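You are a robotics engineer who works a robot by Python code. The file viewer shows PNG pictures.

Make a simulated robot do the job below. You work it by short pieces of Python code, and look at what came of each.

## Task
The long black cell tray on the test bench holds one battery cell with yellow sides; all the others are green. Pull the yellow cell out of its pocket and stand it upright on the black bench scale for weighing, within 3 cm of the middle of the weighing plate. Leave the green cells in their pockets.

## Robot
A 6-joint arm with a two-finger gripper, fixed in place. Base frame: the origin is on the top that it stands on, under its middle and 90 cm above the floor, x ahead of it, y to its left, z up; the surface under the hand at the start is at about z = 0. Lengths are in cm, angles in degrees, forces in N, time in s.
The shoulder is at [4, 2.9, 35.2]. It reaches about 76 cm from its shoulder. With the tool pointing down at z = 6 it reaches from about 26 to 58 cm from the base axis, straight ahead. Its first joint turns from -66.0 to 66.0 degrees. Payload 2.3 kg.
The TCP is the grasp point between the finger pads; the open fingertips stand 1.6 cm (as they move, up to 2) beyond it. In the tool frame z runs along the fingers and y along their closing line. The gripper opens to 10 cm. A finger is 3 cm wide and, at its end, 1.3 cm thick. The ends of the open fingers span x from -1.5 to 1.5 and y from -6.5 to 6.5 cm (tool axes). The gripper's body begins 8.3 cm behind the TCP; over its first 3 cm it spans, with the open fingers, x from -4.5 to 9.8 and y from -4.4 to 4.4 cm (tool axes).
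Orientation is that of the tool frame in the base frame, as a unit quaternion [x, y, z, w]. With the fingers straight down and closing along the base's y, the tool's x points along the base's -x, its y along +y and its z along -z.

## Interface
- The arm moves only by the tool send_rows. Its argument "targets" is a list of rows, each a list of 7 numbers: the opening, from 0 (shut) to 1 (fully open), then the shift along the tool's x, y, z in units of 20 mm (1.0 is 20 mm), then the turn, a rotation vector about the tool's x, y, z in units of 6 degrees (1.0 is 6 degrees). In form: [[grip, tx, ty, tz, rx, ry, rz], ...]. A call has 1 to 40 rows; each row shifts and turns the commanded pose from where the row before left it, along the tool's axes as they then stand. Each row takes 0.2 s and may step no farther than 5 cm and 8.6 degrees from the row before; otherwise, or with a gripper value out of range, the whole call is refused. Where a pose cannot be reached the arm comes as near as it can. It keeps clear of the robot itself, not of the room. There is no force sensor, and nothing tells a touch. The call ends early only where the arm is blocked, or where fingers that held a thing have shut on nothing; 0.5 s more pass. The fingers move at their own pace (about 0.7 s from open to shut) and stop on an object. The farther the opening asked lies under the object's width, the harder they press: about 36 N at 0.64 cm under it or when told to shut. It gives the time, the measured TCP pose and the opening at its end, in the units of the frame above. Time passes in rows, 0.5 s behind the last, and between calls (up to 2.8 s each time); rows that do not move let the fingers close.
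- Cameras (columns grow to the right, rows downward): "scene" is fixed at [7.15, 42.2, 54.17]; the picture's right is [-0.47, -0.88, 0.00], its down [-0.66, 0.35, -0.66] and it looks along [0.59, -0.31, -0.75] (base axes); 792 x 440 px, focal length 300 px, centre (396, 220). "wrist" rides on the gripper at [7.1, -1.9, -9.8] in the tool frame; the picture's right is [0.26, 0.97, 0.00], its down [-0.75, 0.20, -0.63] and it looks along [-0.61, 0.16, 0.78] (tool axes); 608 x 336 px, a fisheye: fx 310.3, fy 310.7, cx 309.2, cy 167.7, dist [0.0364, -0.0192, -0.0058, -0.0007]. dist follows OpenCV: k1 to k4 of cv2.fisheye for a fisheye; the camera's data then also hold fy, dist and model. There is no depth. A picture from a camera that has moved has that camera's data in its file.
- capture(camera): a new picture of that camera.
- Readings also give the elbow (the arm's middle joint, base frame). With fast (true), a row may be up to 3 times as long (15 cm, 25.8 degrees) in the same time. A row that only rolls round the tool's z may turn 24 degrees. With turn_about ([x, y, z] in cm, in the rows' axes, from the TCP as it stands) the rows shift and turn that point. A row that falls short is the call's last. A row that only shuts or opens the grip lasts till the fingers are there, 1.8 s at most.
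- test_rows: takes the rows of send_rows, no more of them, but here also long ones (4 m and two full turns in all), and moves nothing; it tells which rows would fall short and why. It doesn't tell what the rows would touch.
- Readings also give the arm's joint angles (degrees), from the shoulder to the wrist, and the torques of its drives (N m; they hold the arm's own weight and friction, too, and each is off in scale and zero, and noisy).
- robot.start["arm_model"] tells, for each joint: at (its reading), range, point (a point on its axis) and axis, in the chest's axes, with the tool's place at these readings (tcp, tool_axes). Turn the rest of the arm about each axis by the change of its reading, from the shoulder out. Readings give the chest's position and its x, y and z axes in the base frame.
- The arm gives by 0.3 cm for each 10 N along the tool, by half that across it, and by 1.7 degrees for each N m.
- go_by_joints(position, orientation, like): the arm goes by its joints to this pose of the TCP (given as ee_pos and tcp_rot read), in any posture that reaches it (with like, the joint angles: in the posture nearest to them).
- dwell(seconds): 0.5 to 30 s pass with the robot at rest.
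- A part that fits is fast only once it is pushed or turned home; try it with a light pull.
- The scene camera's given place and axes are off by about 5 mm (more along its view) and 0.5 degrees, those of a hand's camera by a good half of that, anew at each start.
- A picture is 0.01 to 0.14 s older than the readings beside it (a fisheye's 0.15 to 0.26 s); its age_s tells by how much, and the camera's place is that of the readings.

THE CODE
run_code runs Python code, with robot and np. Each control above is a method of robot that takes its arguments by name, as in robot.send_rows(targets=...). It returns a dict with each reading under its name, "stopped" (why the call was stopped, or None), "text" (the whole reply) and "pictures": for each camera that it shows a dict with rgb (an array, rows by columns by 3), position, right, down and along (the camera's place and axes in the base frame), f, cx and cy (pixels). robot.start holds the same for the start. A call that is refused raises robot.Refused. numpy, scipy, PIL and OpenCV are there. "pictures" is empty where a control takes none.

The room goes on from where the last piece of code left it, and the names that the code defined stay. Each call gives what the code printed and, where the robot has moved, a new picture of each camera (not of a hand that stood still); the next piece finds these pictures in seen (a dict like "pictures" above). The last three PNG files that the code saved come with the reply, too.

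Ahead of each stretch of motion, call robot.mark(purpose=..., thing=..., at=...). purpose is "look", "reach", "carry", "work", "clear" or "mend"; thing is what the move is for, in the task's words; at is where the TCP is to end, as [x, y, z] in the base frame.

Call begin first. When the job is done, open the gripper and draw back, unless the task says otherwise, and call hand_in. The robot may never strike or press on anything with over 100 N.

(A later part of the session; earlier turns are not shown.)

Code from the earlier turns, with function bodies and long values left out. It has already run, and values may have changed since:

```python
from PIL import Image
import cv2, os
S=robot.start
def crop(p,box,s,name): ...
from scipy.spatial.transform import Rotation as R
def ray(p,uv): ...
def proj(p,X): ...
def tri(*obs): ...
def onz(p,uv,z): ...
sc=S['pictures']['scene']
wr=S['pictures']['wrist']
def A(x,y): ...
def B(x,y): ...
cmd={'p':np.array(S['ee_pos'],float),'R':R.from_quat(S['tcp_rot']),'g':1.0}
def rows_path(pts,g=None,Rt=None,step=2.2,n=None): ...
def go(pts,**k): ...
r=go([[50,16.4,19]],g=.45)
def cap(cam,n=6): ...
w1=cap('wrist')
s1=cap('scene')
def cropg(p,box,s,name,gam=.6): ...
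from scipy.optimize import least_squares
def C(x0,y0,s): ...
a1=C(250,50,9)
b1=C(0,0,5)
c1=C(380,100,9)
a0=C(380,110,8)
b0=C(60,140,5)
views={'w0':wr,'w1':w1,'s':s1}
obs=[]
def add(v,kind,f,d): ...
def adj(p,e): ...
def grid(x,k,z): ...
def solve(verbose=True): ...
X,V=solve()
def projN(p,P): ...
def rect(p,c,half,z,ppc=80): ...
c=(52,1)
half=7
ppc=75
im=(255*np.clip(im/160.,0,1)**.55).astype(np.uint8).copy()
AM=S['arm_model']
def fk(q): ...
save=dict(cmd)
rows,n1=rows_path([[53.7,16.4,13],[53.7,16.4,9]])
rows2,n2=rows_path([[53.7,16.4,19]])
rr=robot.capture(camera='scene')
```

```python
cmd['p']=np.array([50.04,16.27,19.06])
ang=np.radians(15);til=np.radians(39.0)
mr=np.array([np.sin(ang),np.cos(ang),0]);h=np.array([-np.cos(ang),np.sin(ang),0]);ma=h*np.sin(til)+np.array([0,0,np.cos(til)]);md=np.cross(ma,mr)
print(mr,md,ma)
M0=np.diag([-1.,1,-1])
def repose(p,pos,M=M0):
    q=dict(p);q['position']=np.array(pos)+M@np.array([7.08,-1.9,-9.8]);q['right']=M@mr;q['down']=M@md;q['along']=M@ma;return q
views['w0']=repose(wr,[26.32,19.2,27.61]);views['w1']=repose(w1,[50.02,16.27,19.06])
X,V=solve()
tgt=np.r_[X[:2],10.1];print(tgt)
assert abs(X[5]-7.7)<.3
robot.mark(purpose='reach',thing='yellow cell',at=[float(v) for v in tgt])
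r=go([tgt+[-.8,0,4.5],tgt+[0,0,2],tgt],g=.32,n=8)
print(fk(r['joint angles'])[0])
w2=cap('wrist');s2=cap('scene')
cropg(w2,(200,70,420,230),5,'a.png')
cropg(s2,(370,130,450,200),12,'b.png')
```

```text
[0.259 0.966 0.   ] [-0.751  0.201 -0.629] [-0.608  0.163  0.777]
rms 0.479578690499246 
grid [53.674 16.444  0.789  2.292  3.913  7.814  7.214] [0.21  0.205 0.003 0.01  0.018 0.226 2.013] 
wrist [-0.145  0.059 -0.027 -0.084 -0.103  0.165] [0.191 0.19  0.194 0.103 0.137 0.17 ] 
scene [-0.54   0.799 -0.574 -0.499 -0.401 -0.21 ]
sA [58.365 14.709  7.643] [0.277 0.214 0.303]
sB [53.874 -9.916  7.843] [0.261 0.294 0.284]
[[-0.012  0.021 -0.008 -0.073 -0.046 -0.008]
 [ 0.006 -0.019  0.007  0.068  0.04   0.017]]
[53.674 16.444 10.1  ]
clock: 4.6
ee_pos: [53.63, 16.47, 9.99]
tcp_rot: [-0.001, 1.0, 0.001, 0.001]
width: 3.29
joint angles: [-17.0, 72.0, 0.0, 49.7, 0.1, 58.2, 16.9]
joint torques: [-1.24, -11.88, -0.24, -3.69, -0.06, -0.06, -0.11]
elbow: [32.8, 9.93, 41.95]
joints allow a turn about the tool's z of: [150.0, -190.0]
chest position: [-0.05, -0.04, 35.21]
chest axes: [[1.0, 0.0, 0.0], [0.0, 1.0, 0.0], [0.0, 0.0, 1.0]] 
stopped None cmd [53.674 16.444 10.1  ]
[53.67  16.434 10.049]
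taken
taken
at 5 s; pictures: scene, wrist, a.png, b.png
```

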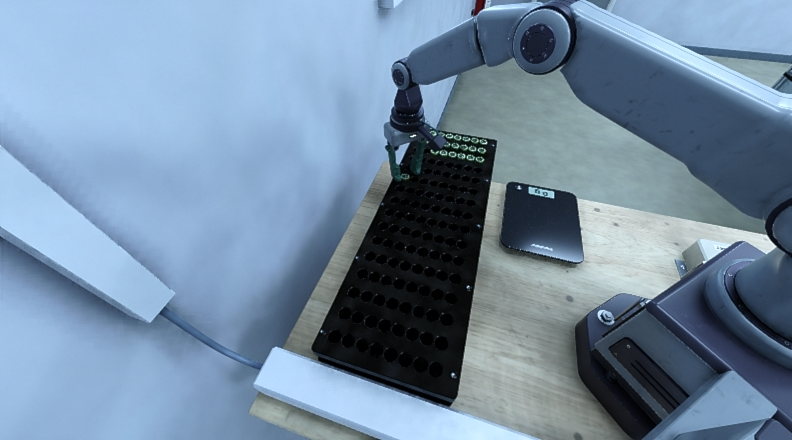

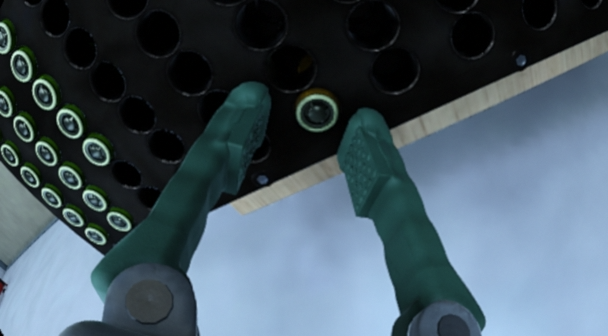

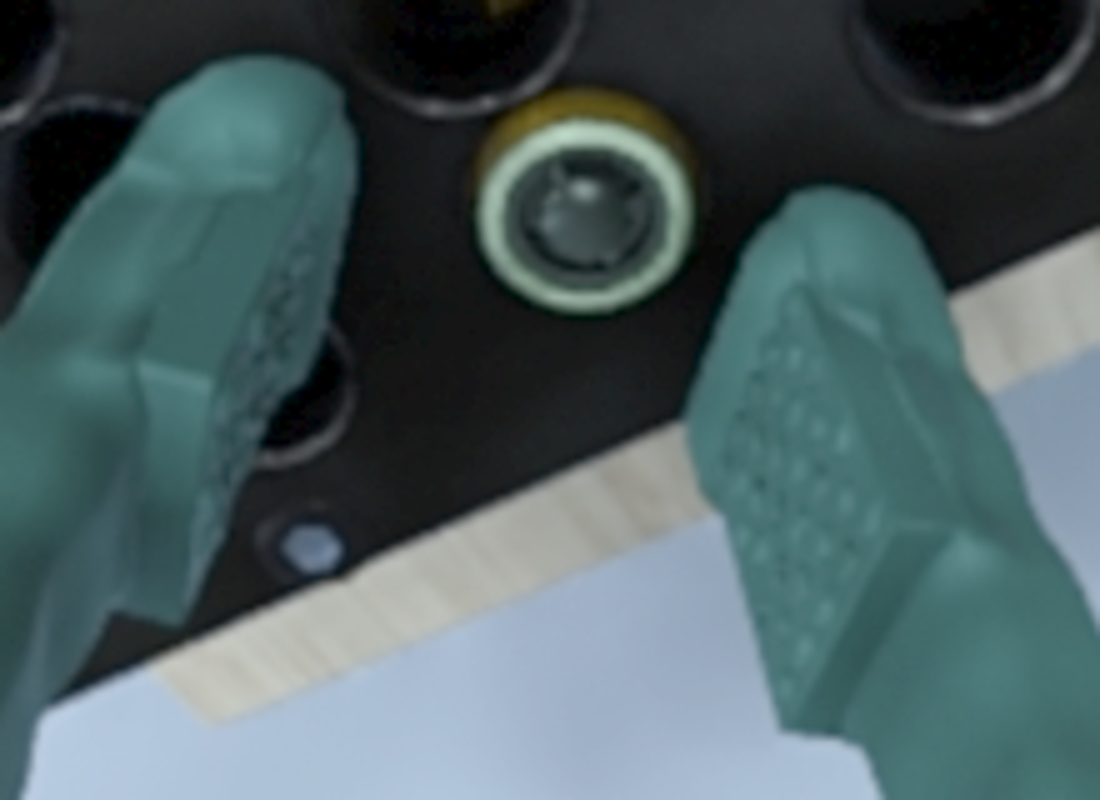

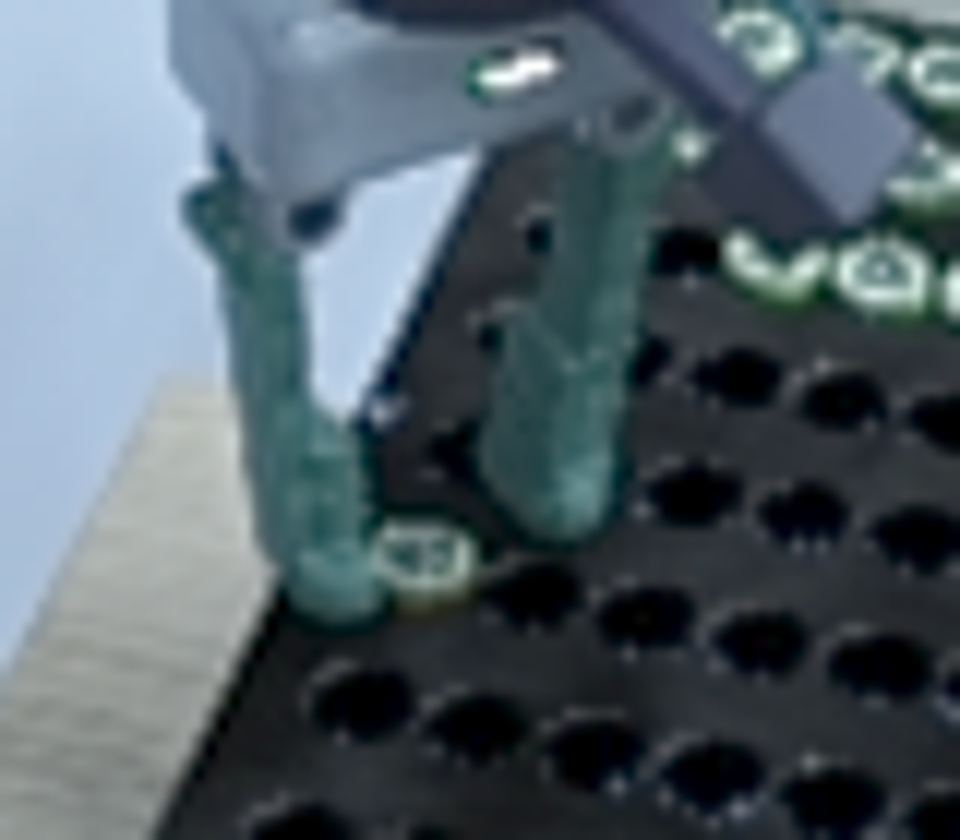

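```python
r2=r
views['w2']=repose(w2,[53.67,16.44,10.07])
def ringfit(p,c,z):
    # centre of the pale ring, in a rectified patch
    half=1.5;ppc=40
    im=rect(p,c,half,z,ppc).astype(float);g=im[...,2]
    n=g.shape[0];gg=(np.arange(n)+.5)/ppc-half;U,W=np.meshgrid(gg,gg)
    best=None
    for dx in np.arange(-.3,.31,.02):
        for dy in np.arange(-.3,.31,.02):
            rr=np.hypot(W-dx,U-dy);s=(g*np.exp(-((rr-.9)/.12)**2)).sum()
            if best is None or s>best[0]:best=(s,dx,dy)
    return proj(p,[c[0]+best[1],c[1]+best[2],z]),best[1:]
p2=adj(views['w2'],X[7:13])
for k in [(5,0),(2,2),(2,3),(2,4),(2,5),(1,0),(1,1),(1,2),(1,3),(1,4),(0,0),(0,1),(0,2),(0,3)]:
    uv,d=ringfit(p2,grid(X,k,0),X[5]);print(k,uv,np.round(d,2));obs.append(('w2','cell',k,uv))
a2=C(200,70,5)
add('w2','pt',a2,{'sA':(312,548)})
X,V=solve()
print(a2(585,216))
# finger features in tool frame
pt=adj(repose(w2,[0,0,0]),X[7:13]);pn=repose(w2,[0,0,0])
def symfit(p,l,rr):
    def f(v): return np.r_[proj(p,[v[0],v[3]-v[1],v[2]])-l,proj(p,[v[0],v[3]+v[1],v[2]])-rr,(v[0]+1.4)*100]
    o=least_squares(f,[-1.4,2,1,0]);return o.x,o.fun
for p in (pt,pn):
    print('pad top corner',symfit(p,np.array(a2(214,380)),np.array(a2(888,527))))
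    print('pad top corner w1',symfit(p,np.array(C(150,50,4)(322,368)),np.array(C(150,50,4)(955,507))))
im=Image.open('a.png').convert('RGB');im=np.array(im)
def pl(p,P): 
    u=proj(p,P);return (int((u[0]+.5-200)*5),int((u[1]+.5-70)*5))
for y in(-1.7,0,1.7):
    for z in (-2,-1.5,0):
        cv2.line(im,pl(pt,[-1.5,y,z]),pl(pt,[1.5,y,z]),(255,0,0),1);cv2.circle(im,pl(pt,[0,y,z]),3,(255,255,0),-1)
Image.fromarray(im).save('c.png')
c=(52,15.5);half=5;ppc=100
im=rect(V['w2'],c,half,X[5]-.6,ppc);im=(255*np.clip(im/160.,0,1)**.55).astype(np.uint8).copy()
for i in range(3,9):
  for j in range(0,5):
    g=grid(X,(i,j),0);u=(g[1]-c[1]+half)*ppc;v=(g[0]-c[0]+half)*ppc
    cv2.circle(im,(int(u),int(v)),int(1.15*ppc),(255,0,0),1);cv2.circle(im,(int(u),int(v)),2,(255,0,0),-1)
Image.fromarray(im).save('d.png')
```

```text
(5, 0) [314.702 118.823] [-0.3  0. ]
(2, 2) [ 96.166 156.448] [-0.3   0.04]
(2, 3) [ 73.553 133.324] [-0.02  0.3 ]
(2, 4) [ 47.923 105.194] [0.02 0.3 ]
(2, 5) [24.609 77.062] [0.06 0.3 ]
(1, 0) [120.067 225.068] [-0.3   0.12]
(1, 1) [ 94.443 203.94 ] [-0.3   0.02]
(1, 2) [ 75.177 188.691] [0.28 0.3 ]
(1, 3) [ 46.417 157.682] [-0.3   0.06]
(1, 4) [ 27.219 137.41 ] [0.  0.3]
(0, 0) [ 95.219 238.607] [-0.3   0.02]
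(0, 1) [ 77.587 225.144] [0.16 0.3 ]
(0, 2) [ 51.602 200.968] [-0.3   0.06]
(0, 3) [ 34.749 186.964] [0.3 0.3]
rms 2.9645701986826323 
grid [53.693 16.458  0.792  2.302  3.989  7.525  6.925] [0.199 0.197 0.003 0.007 0.014 0.206 2.011] 
wrist [-0.204  0.124 -0.054  0.078 -0.033  0.203] [0.191 0.19  0.194 0.076 0.112 0.152] 
scene [-0.666  1.362 -0.532 -0.192 -0.276 -0.447]
sA [58.531 14.702  7.038] [0.263 0.202 0.281]
sB [ 54.078 -10.178   7.616] [0.25  0.283 0.272]
[[-0.001 -0.001 -0.022 -0.012 -0.084 -0.102]
 [ 0.006 -0.074  0.075  0.023  0.059 -0.211]
 [-0.013  0.079 -0.055 -0.007  0.024  0.323]]
(316.5, 112.7)
pad top corner (array([-1.4  ,  2.166,  2.409, -0.499]), array([-0.115,  0.557,  0.127, -0.599,  0.   ]))
pad top corner w1 (array([-1.4  ,  2.572,  2.345, -0.486]), array([-0.146,  0.712,  0.166, -0.774,  0.   ]))
pad top corner (array([-1.4  ,  2.207,  2.157, -0.28 ]), array([-0.071,  0.338,  0.079, -0.364,  0.   ]))
pad top corner w1 (array([-1.4  ,  2.62 ,  2.091, -0.268]), array([-0.095,  0.456,  0.108, -0.496,  0.   ]))
at 5 s; pictures: c.png, d.png
```

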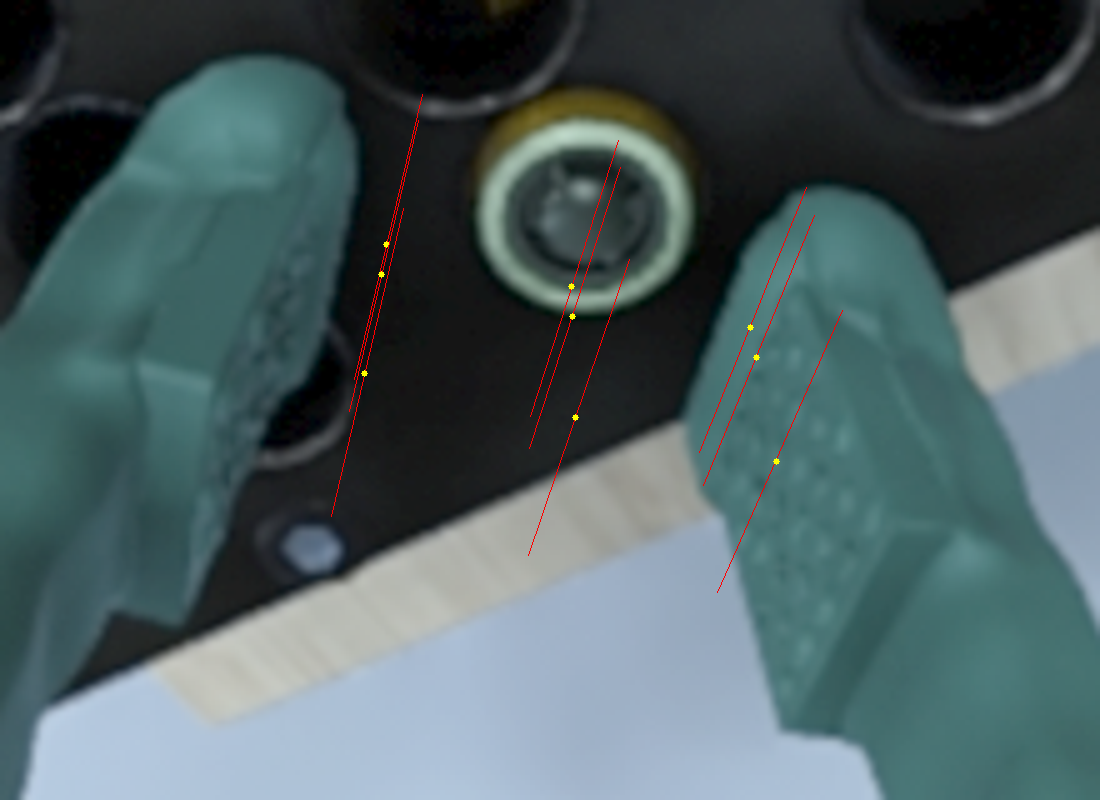

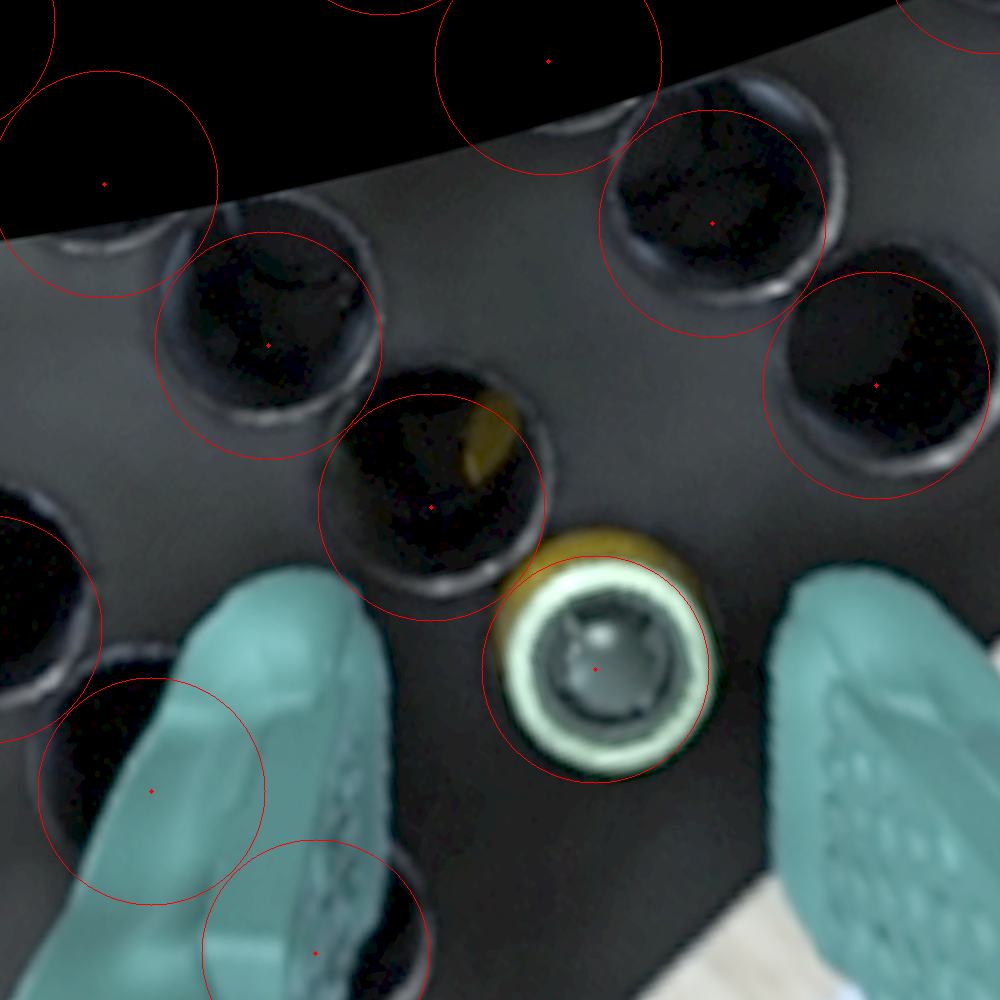

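```python
obs[:]=[o for o in obs if not(o[0]=='w2' and o[1]=='cell')]
def ringfit2(p,uv,z):
    c=onz(p,uv,z)
    u,d=ringfit(p,c,z);return u,np.round(d,2)
p2=views['w2']
for k,uv in {(5,0):(316.5,112.7),(2,2):(96,152),(2,3):(69,123),(2,4):(43,95),(2,5):(21,66),(1,0):(118,222),(1,1):(93,201),(1,2):(69,178),(1,3):(45,153),(1,4):(23,128),(0,0):(95,235),(0,1):(72,217),(0,2):(50,198),(0,3):(29,177)}.items():
    u,d=ringfit2(p2,uv,7.5);print(k,u,d);obs.append(('w2','cell',k,u))
X,V=solve()
for v in views:
    e=np.array([proj(V[v],grid(X,o[2],X[5]))-o[3] for o in obs if o[0]==v and o[1]=='cell']);print(v,np.abs(e).max(0),e.std(0))
Y={o[0]:o[3] for o in obs if o[2]==(5,0)}
for a,b in (('w0','w1'),('w0','w2'),('w1','w2')):print(a,b,tri((views[a],Y[a]),(views[b],Y[b])))
print(w2['position'],w2['right'],w2['down'],w2['along'])
```

```text
(5, 0) [316.61  113.497] [0.04 0.02]
(2, 2) [ 95.345 152.376] [ 0.04 -0.06]
(2, 3) [ 68.654 123.787] [ 0.06 -0.04]
(2, 4) [43.167 94.47 ] [-0.04  0.02]
(2, 5) [20.242 66.196] [ 0.02 -0.08]
(1, 0) [118.094 221.671] [-0.04  0.02]
(1, 1) [ 93.724 200.625] [-0.06  0.08]
(1, 2) [ 69.169 177.86 ] [-0.02  0.02]
(1, 3) [ 45.252 153.784] [0.06 0.  ]
(1, 4) [ 22.421 129.081] [ 0.1 -0.1]
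(0, 0) [ 94.728 236.164] [ 0.18 -0.08]
(0, 1) [ 72.264 217.562] [0.06 0.  ]
(0, 2) [ 50.573 197.883] [-0.04  0.08]
(0, 3) [ 28.935 176.822] [-0.02  0.  ]
rms 0.779862705024219 
grid [53.228 16.459  0.788  2.264  3.861  7.983  7.383] [0.198 0.197 0.003 0.007 0.013 0.205 2.01 ] 
wrist [-0.118  0.076 -0.04   0.057 -0.049  0.247] [0.19  0.19  0.194 0.075 0.111 0.151] 
scene [-0.395  0.817 -0.173 -0.552 -0.359 -0.19 ]
sA [57.89  14.762  7.735] [0.261 0.201 0.278]
sB [53.418 -9.602  7.99 ] [0.246 0.279 0.268]
[[-0.016  0.009  0.008 -0.042 -0.031 -0.003]
 [ 0.071 -0.177 -0.078  0.198  0.027  0.087]
 [-0.06   0.171  0.069 -0.153  0.002 -0.07 ]]
w0 [0.381 0.298] [0.231 0.196]
w1 [0.202 0.544] [0.096 0.211]
s [0.223 0.146] [0.122 0.073]
w2 [0.243 0.408] [0.148 0.153]
w0 w1 (array([53.85, 16.66,  7.36]), [0.04, 0.04])
w0 w2 (array([52.79, 16.62,  8.24]), [0.11, 0.11])
w1 w2 (array([54.21, 16.83,  6.02]), [0.28, 0.28])
[46.52 14.38 19.85] [-0.259  0.966  0.001] [0.75  0.201 0.631] [ 0.609  0.164 -0.776]
at 5 s; pictures: none, as the robot has not moved
```

```python
tgt=np.array([53.25,16.78,9.25])
robot.mark(purpose='reach',thing='yellow cell',at=[float(v) for v in tgt])
r3=go([[53.3,16.74,9.75],tgt],n=3)
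print(fk(r3['joint angles'])[0])
w3=cap('wrist');s3=cap('scene')
cropg(w3,(200,70,420,230),5,'a.png')
cropg(s3,(370,130,450,200),12,'b.png')
```

```text
clock: 5.8
ee_pos: [53.52, 16.82, 9.76]
tcp_rot: [0.0, 1.0, 0.001, 0.003]
width: 2.95
joint angles: [-17.5, 72.0, 0.0, 50.3, -0.1, 57.4, 17.5]
joint torques: [-2.03, -5.87, -0.23, -0.41, 0.1, 0.25, -0.1]
elbow: [32.57, 10.36, 41.75]
joints allow a turn about the tool's z of: [150.0, -190.0]
chest position: [-0.05, -0.04, 35.21]
chest axes: [[1.0, 0.0, 0.0001], [0.0, 1.0, 0.0], [-0.0001, 0.0, 1.0]] 
stopped None cmd [53.25 16.78  9.25]
[53.508 16.83   9.819]
taken
taken
at 6 s; pictures: scene, wrist, a.png, b.png
```

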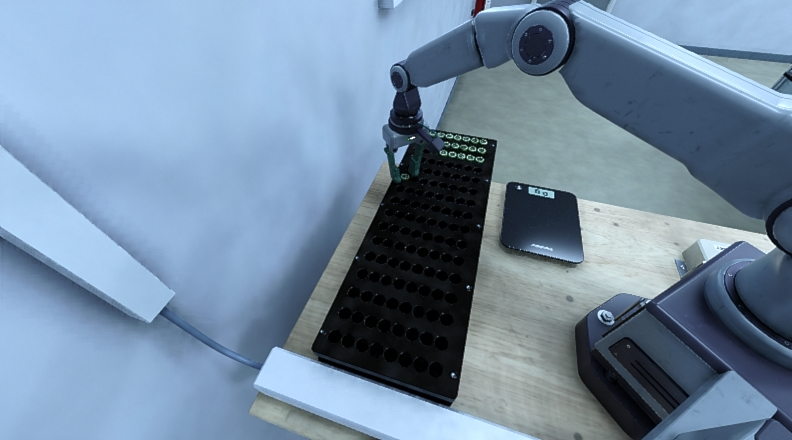

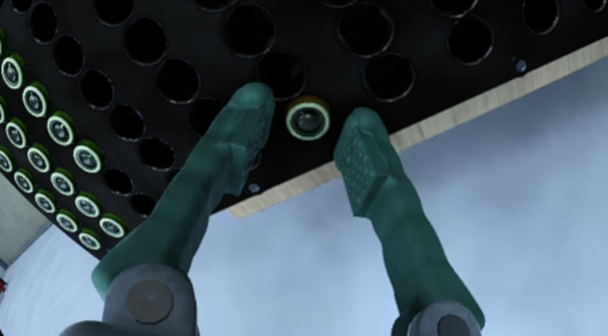

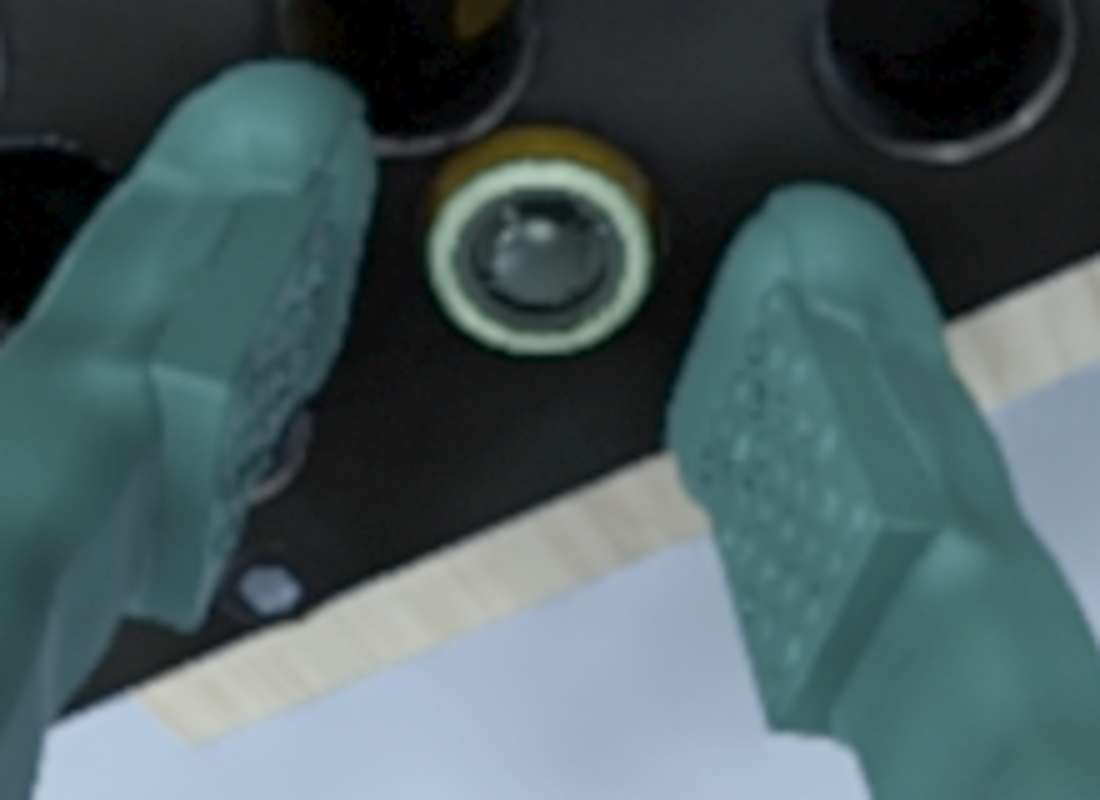

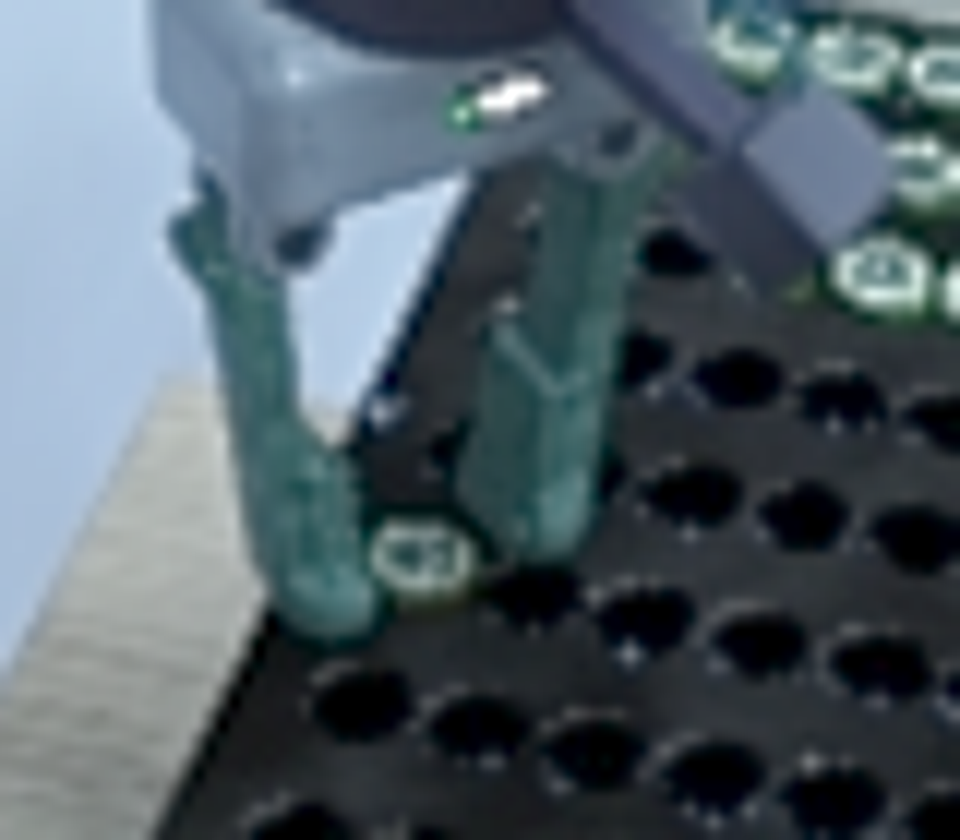

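```python
w3=cap('wrist')
p=repose(w3,[0,0,0])
im=rect(p,(0,0),4,-1.5,120);im=(255*np.clip(im/160.,0,1)**.55).astype(np.uint8).copy()
for t in range(-3,4):
    cv2.line(im,(480+120*t,0),(480+120*t,959),(255,0,0),1);cv2.line(im,(0,480+120*t),(959,480+120*t),(255,0,0),1)
Image.fromarray(im).save('a.png')
print(w3['position'],w3['down'],w3['along'])
# scale geometry from the refined scene camera
for z in (1.5,2,2.5,3):
  q=np.array([onz(V['s'],A(*q),z) for q in [(215,165),(775,265),(840,840),(155,690)]]);print(z,q.mean(0),q.tolist())
for z in (0,1,2,3):
  print(z,'T',onz(V['s'],A(310,218),z),onz(V['w0'],B(380,477),z),'knot',onz(V['s'],A(147,361),z),onz(V['w0'],B(603,440),z))
crop(s3,(480,160,610,280),8,'b.png')
```

```text
taken
[46.42 14.73 19.67] [0.747 0.203 0.633] [ 0.612  0.162 -0.774]
1.5 [32.235 -8.277  1.5  ] [[45.93, -9.99, 1.5], [34.14, -22.28, 1.5], [18.53, -6.58, 1.5], [30.34, 5.74, 1.5]]
2 [31.99  -7.785  2.   ] [[45.56, -9.48, 2.0], [33.88, -21.66, 2.0], [18.41, -6.1, 2.0], [30.11, 6.1, 2.0]]
2.5 [31.747 -7.298  2.5  ] [[45.18, -8.97, 2.5], [33.62, -21.04, 2.5], [18.3, -5.63, 2.5], [29.89, 6.45, 2.5]]
3 [31.505 -6.808  3.   ] [[44.81, -8.47, 3.0], [33.36, -20.41, 3.0], [18.19, -5.16, 3.0], [29.66, 6.81, 3.0]]
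0 T [ 43.59 -12.49  -0.  ] [ 43.44 -12.07   0.  ] knot [40.98 -3.46  0.  ] [40.88 -3.59  0.  ]
1 T [ 42.9  -11.46   1.  ] [ 42.8  -11.29   1.  ] knot [40.34 -2.6   1.  ] [40.3  -3.04  1.  ]
2 T [ 42.22 -10.43   2.  ] [ 42.15 -10.51   2.  ] knot [39.71 -1.73  2.  ] [39.73 -2.48  2.  ]
3 T [41.53 -9.4   3.  ] [41.51 -9.73  3.  ] knot [39.07 -0.87  3.  ] [39.15 -1.93  3.  ]
at 6 s; pictures: a.png, b.png
```

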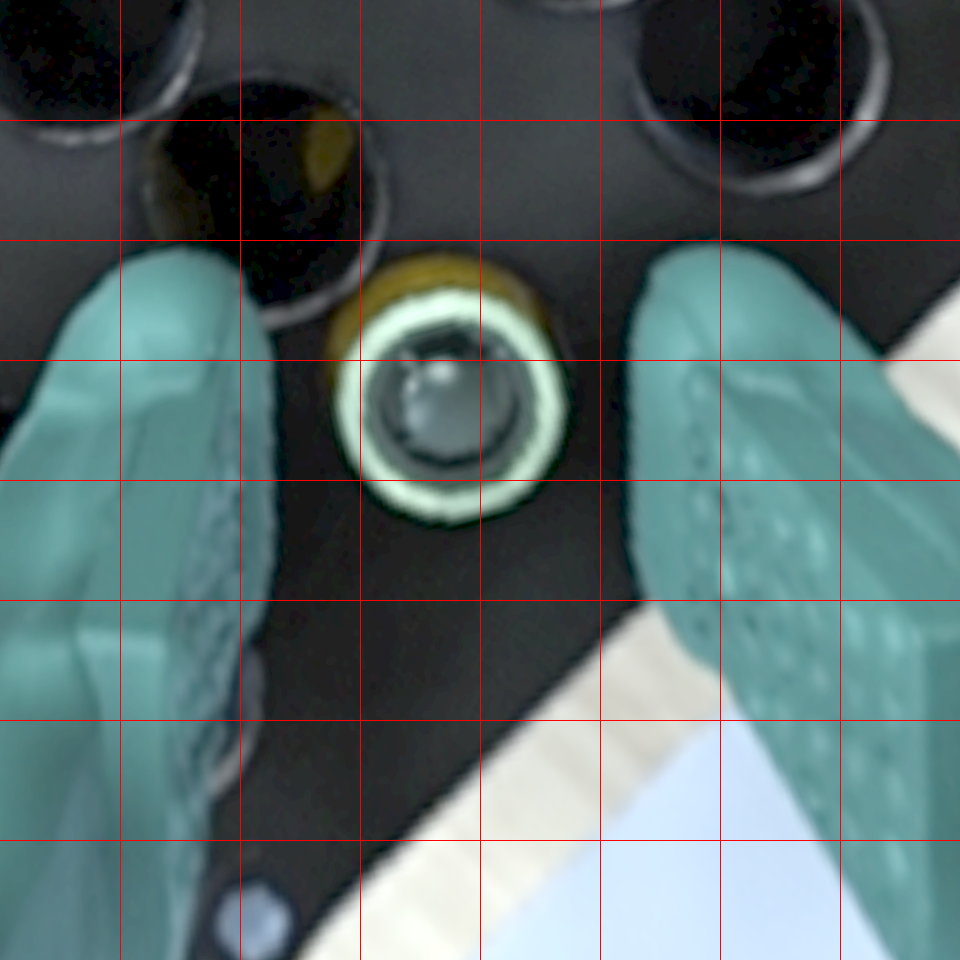

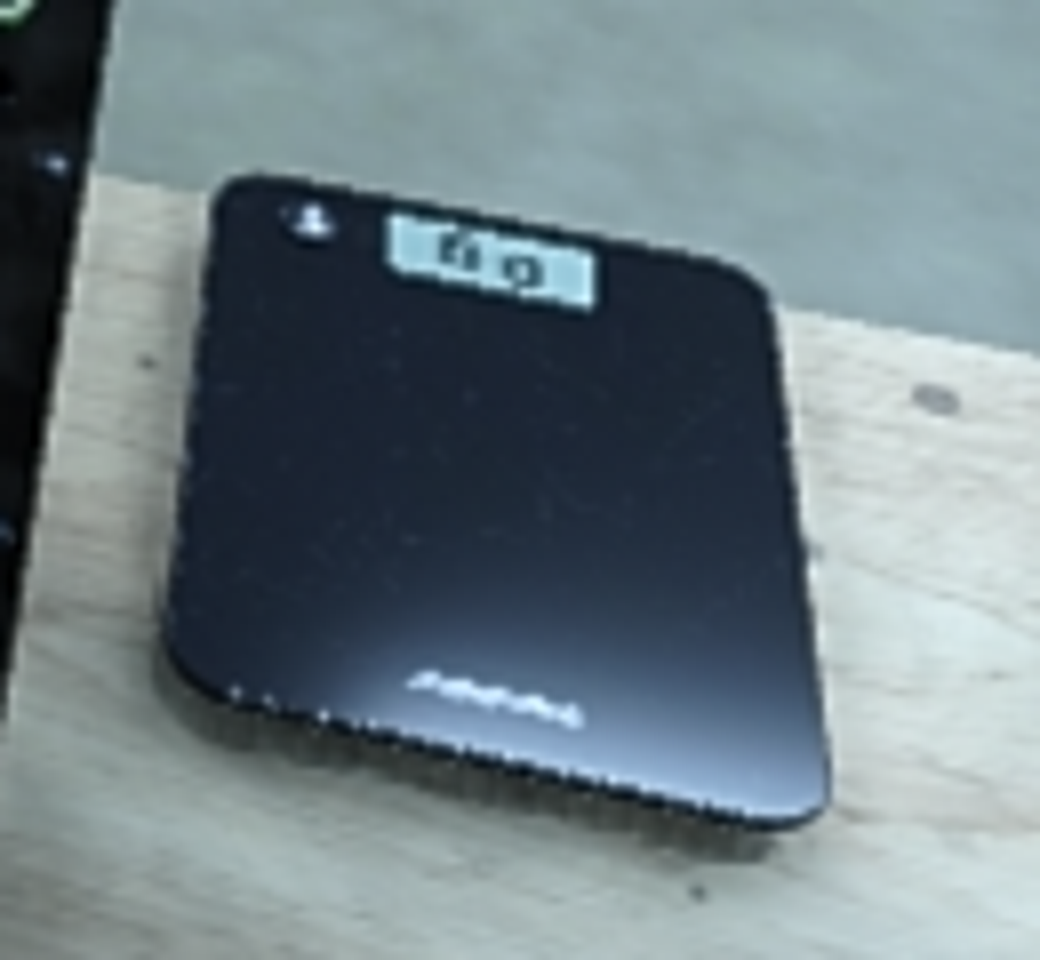

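```python
tgt=np.array([53.22,16.80,9.72])
robot.mark(purpose='reach',thing='yellow cell',at=[float(v) for v in tgt])
rows,new=rows_path([tgt],n=1,g=.26)
rows+=[[.13,0,0,0,0,0,0],[.13,0,0,0,0,0,0]]
r4=robot.send_rows(targets=rows);cmd.update(new);cmd['g']=.13
print(r4['text'],r4['stopped']);print(fk(r4['joint angles'])[0])
w4=cap('wrist');s4=cap('scene')
cropg(w4,(200,70,420,230),5,'a.png')
cropg(s4,(370,130,450,200),12,'b.png')
```

```text
clock: 6.7
ee_pos: [53.29, 16.92, 10.0]
tcp_rot: [-0.001, 1.0, 0.001, 0.003]
width: 1.31
joint angles: [-17.5, 71.2, 0.0, 52.0, -0.1, 56.5, 17.5]
joint torques: [-0.96, -9.42, -0.18, -2.54, -0.02, 0.15, -0.11]
elbow: [32.39, 10.08, 42.23]
joints allow a turn about the tool's z of: [150.0, -190.0]
chest position: [-0.05, -0.04, 35.21]
chest axes: [[1.0, 0.0, 0.0001], [0.0, 1.0, 0.0], [-0.0001, 0.0, 1.0]] None
[53.252 16.75   9.88 ]
taken
taken
at 7 s; pictures: scene, wrist, a.png, b.png
```

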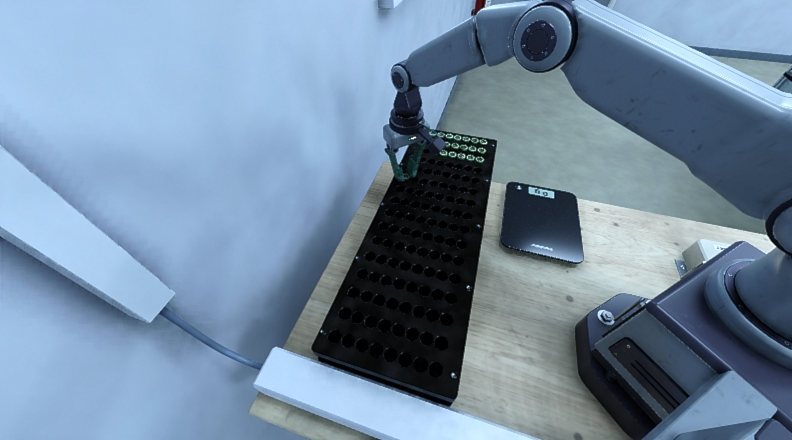

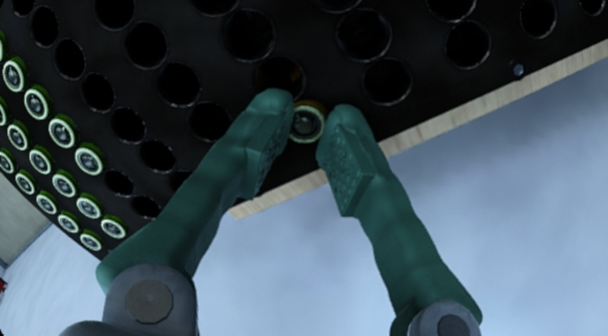

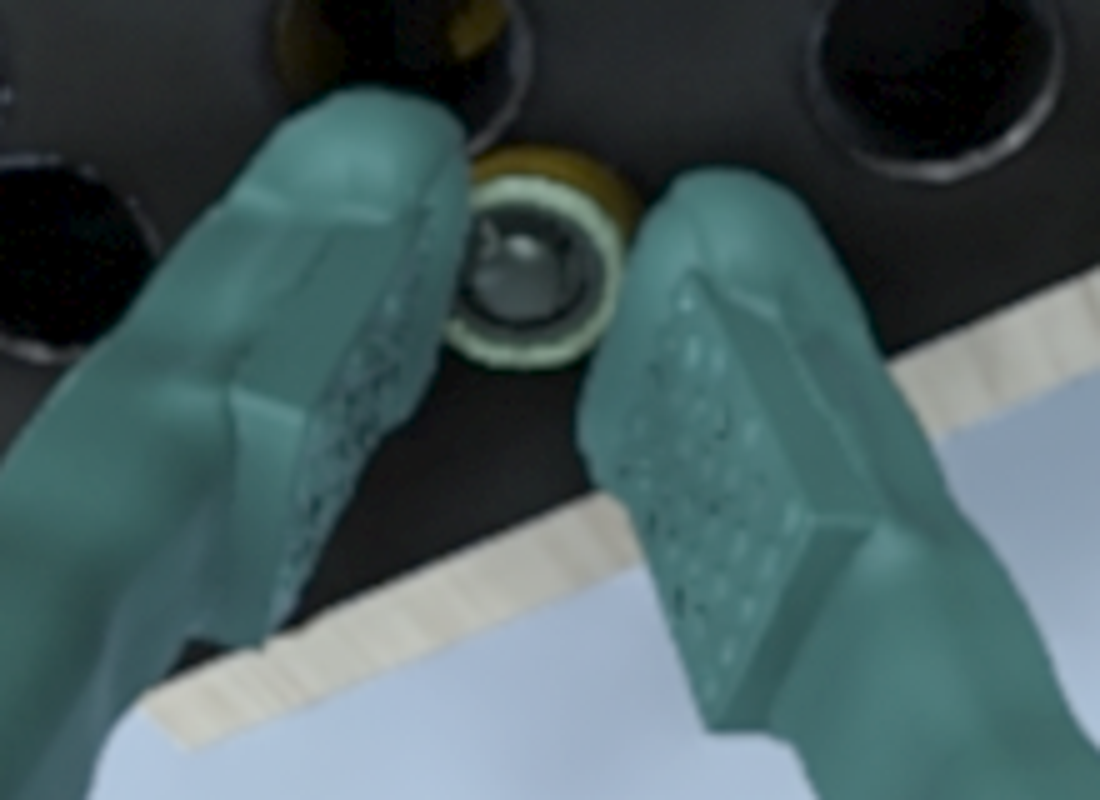

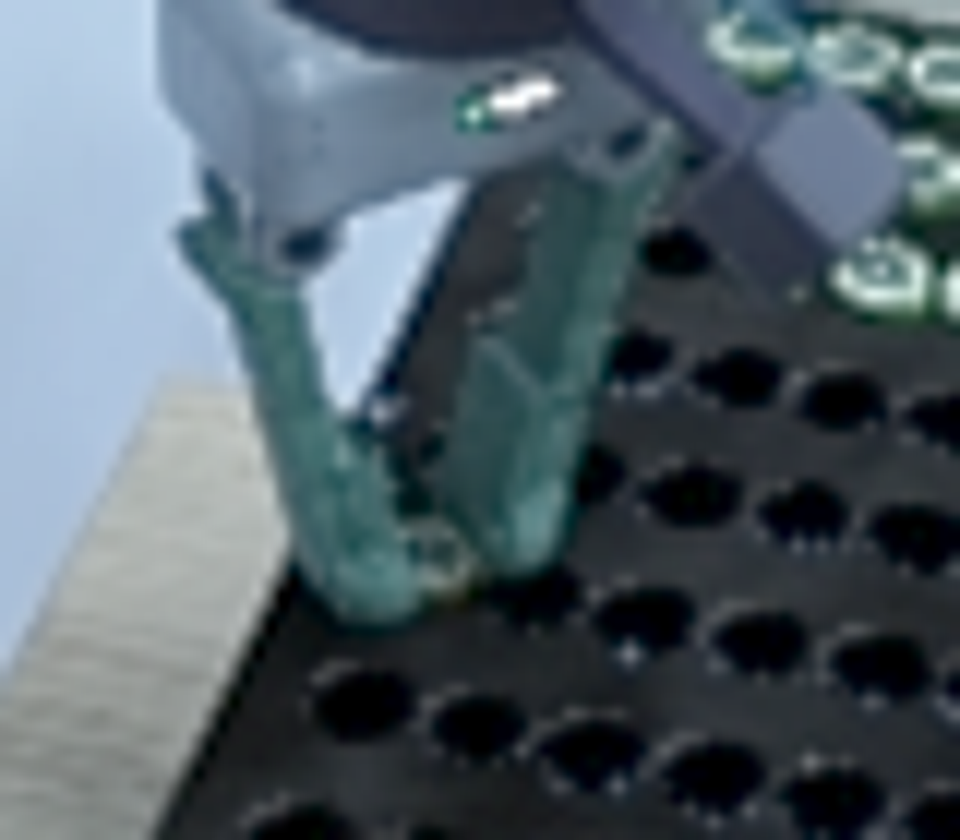

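```python
w4=cap('wrist',10)
keys=[(2,2),(2,3),(2,4),(2,5),(1,0),(1,1),(1,2),(1,3),(1,4),(0,0),(0,1),(0,2),(0,3)]
g3={(2,2):(88,156),(2,3):(60,128),(2,4):(35,100),(2,5):(12,71),(1,0):(111,226),(1,1):(86,205),(1,2):(62,183),(1,3):(39,158),(1,4):(16,134),(0,0):(89,240),(0,1):(66,222),(0,2):(45,202),(0,3):(23,181),(5,0):(308,121)}
def holefit(p,c,z,rad=1.12):
    half=1.6;ppc=40
    g=rect(p,c,half,z,ppc).astype(float).mean(-1);g=np.clip(g,0,45)
    n=g.shape[0];gg=(np.arange(n)+.5)/ppc-half;U,W=np.meshgrid(gg,gg);best=None
    for dx in np.arange(-.3,.31,.02):
        for dy in np.arange(-.3,.31,.02):
            rr=np.hypot(W-dx,U-dy);s=(g*(np.exp(-((rr-rad)/.08)**2)-1.15*np.exp(-((rr-rad+.2)/.08)**2))).sum()
            if best is None or s>best[0]:best=(s,dx,dy)
    return proj(p,[c[0]+best[1],c[1]+best[2],z]),np.round(best[1:],2)
G=np.array([0,0,np.pi/4,2.27,3.87]) # local frame: plate top z=0, yellow pocket at origin
def pnp(w,guess,holes,z0):
    p=repose(w,[0,0,z0]);O=[]
    for k,uv in guess.items():O.append((k,1,ringfit2(p,uv,.55)[0]))
    def res(x):
        q=adj(p,x[:6]);return np.r_[np.concatenate([proj(q,grid(G,k,x[6]*c))-uv for k,c,uv in O]),(x[6]-.55)*1]
    o=least_squares(res,np.r_[np.zeros(6),.55]);q=adj(p,o.x[:6])
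    for k in holes:
        uv,d=holefit(q,grid(G,k,0),0);O.append((k,0,uv))
    o=least_squares(res,o.x,loss='soft_l1',f_scale=.4);q=adj(p,o.x[:6])
    print('rms',np.sqrt(np.mean(o.fun**2)).round(2),'cam',q['position'],'rot',o.x[3:6],'protr',o.x[6].round(3))
    Mc=np.array([q['right'],q['down'],q['along']]).T@np.array([mr,md,ma])
    print('   tcp',q['position']-Mc@np.array([7.08,-1.9,-9.8]))
    return q
H=[(6,0),(6,1),(7,0),(5,2),(4,2),(4,3),(3,2),(3,3),(3,4),(3,1)]
g2={o[2]:o[3] for o in obs if o[0]=='w2' and o[1]=='cell'}
q2=pnp(w2,g2,H,2.5);q3=pnp(w3,g3,H,2.1)
q4=pnp(w4,{k:np.array(v)+[1,3] for k,v in g3.items() if k!=(5,0)},H,2.2)
cropg(w4,(220,75,400,225),6,'a.png',.7)
# side profile of the fingers at the start, from the scene camera
crop(sc,(435,135,555,230),10,'b.png')
im=Image.new('RGB',(1300,900))
im.paste(Image.fromarray((255*(wr['rgb']/255.)**.6).astype(np.uint8)).crop((120,60,210,190)).resize((630,910),Image.BICUBIC),(0,0))
im.paste(Image.fromarray((255*(wr['rgb']/255.)**.6).astype(np.uint8)).crop((390,120,480,250)).resize((630,910),Image.BICUBIC),(650,0));im.save('c.png')
```

```text
taken
rms 0.33 cam [-6.391 -1.944 12.45 ] rot [-0.066 -0.383  0.282] protr 0.453
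   tcp [ 0.72  -0.117  2.659]
rms 0.27 cam [-6.611 -1.563 11.829] rot [-0.269 -0.491  0.179] protr 0.441
   tcp [0.54  0.249 2.064]
rms 0.27 cam [-6.865 -1.626 11.909] rot [-0.39  -0.34   0.167] protr 0.438
   tcp [0.298 0.222 2.159]
at 7 s; pictures: a.png, b.png, c.png
```

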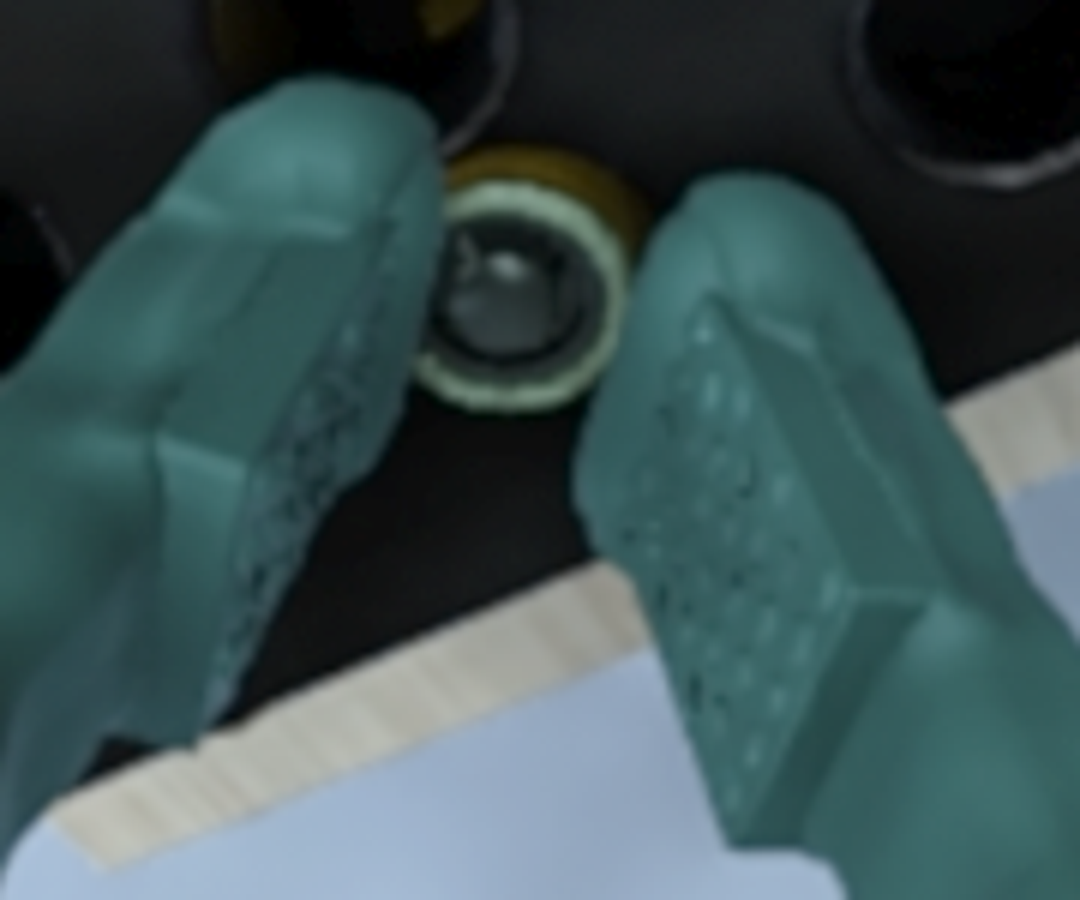

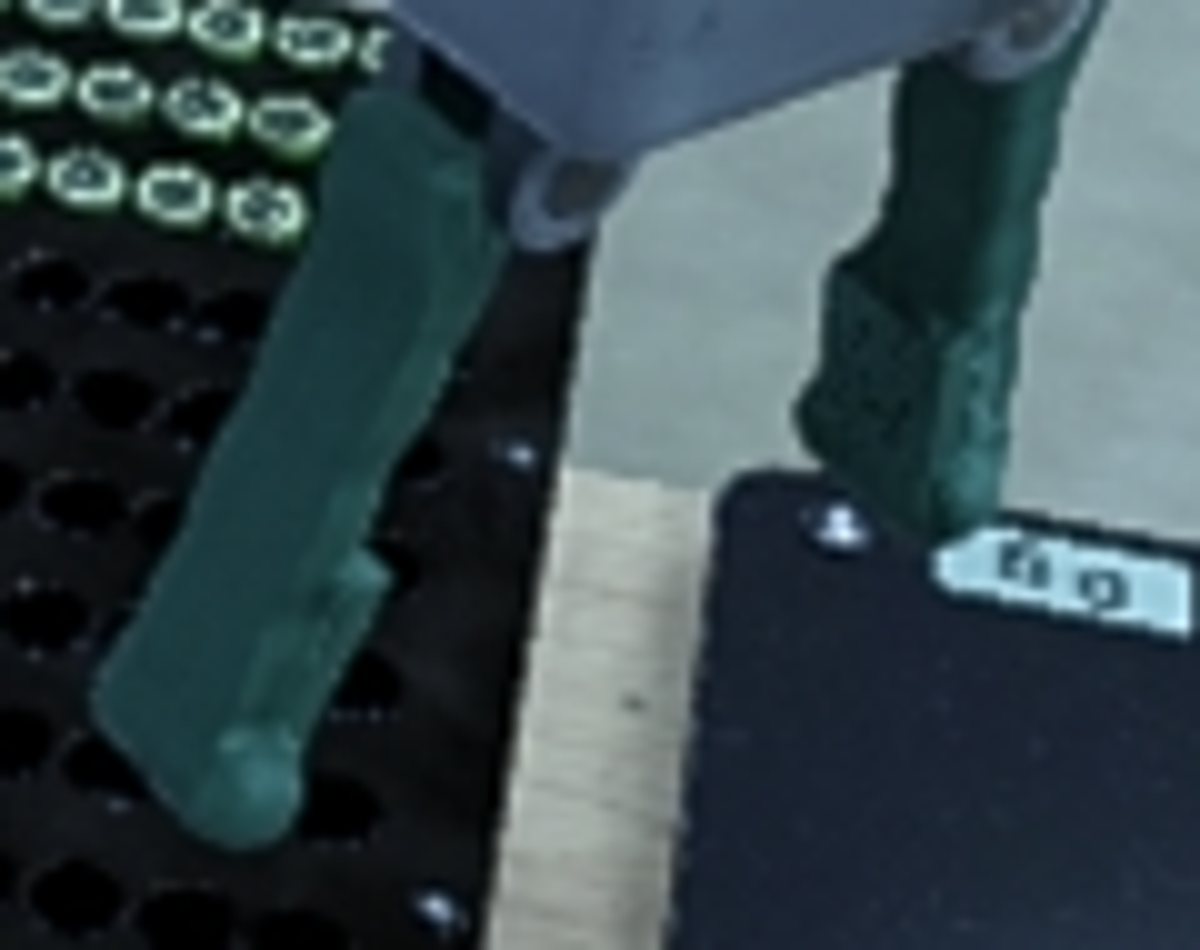

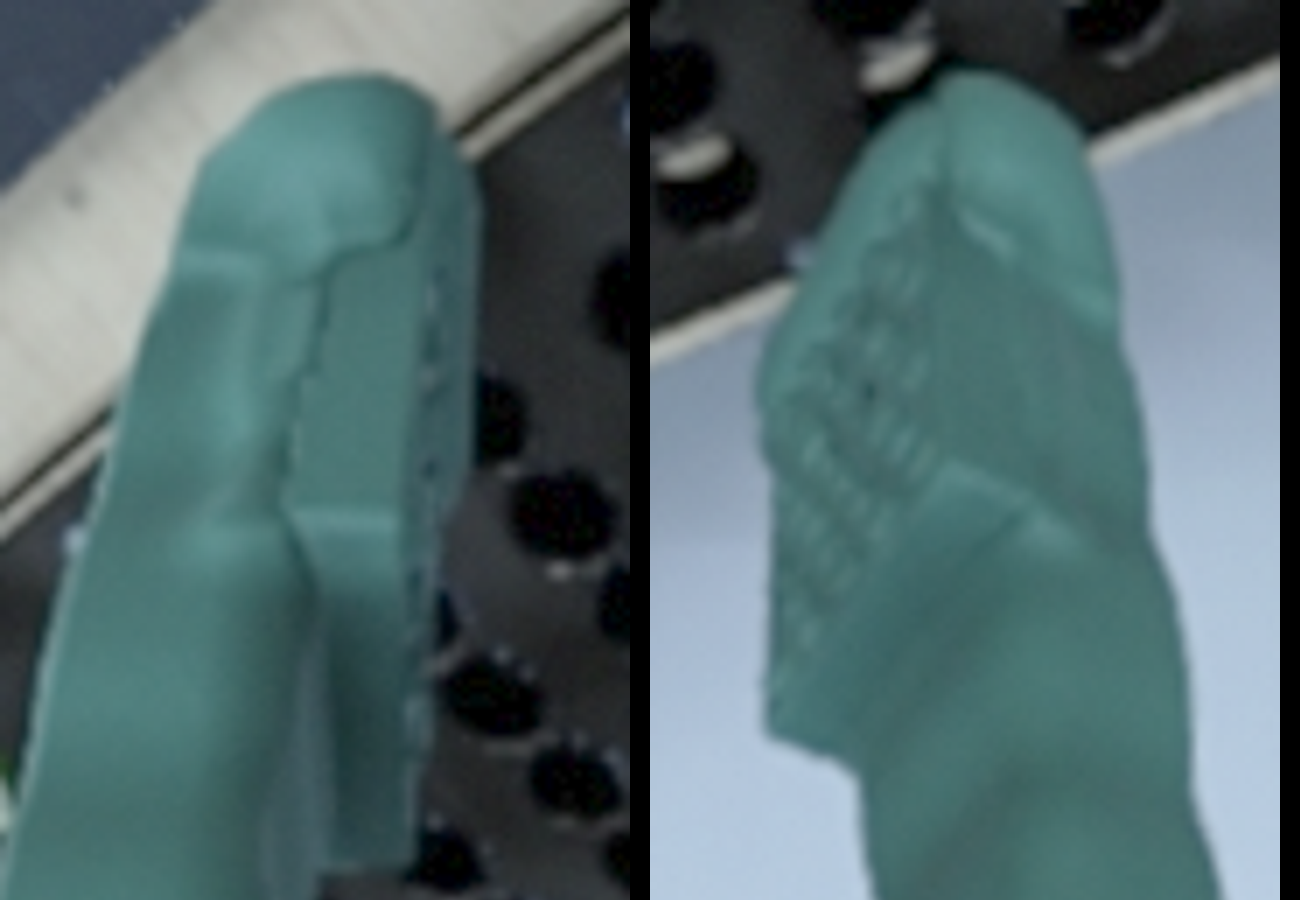

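```python
tgt=np.array([53.22,16.80,10.9])
robot.mark(purpose='work',thing='yellow cell',at=[float(v) for v in tgt])
r5=go([tgt],n=4)
print(fk(r5['joint angles'])[0])
w5=cap('wrist');s5=cap('scene')
cropg(w5,(220,75,400,225),6,'a.png',.7)
cropg(s5,(370,130,450,200),12,'b.png')
```

```text
clock: 7.8
ee_pos: [53.32, 16.82, 10.79]
tcp_rot: [-0.001, 1.0, 0.001, 0.002]
width: 1.24
joint angles: [-17.5, 69.9, 0.0, 52.4, 0.0, 57.5, 17.5]
joint torques: [-1.28, -11.48, -0.2, -3.74, -0.05, 0.08, -0.1]
elbow: [32.1, 10.25, 43.07]
joints allow a turn about the tool's z of: [150.0, -190.0]
chest position: [-0.05, -0.04, 35.21]
chest axes: [[1.0, 0.0, 0.0], [0.0, 1.0, 0.0], [0.0, 0.0, 1.0]] 
stopped None cmd [53.22 16.8  10.9 ]
[53.21  16.769 10.878]
taken
taken
at 8 s; pictures: scene, wrist, a.png, b.png
```

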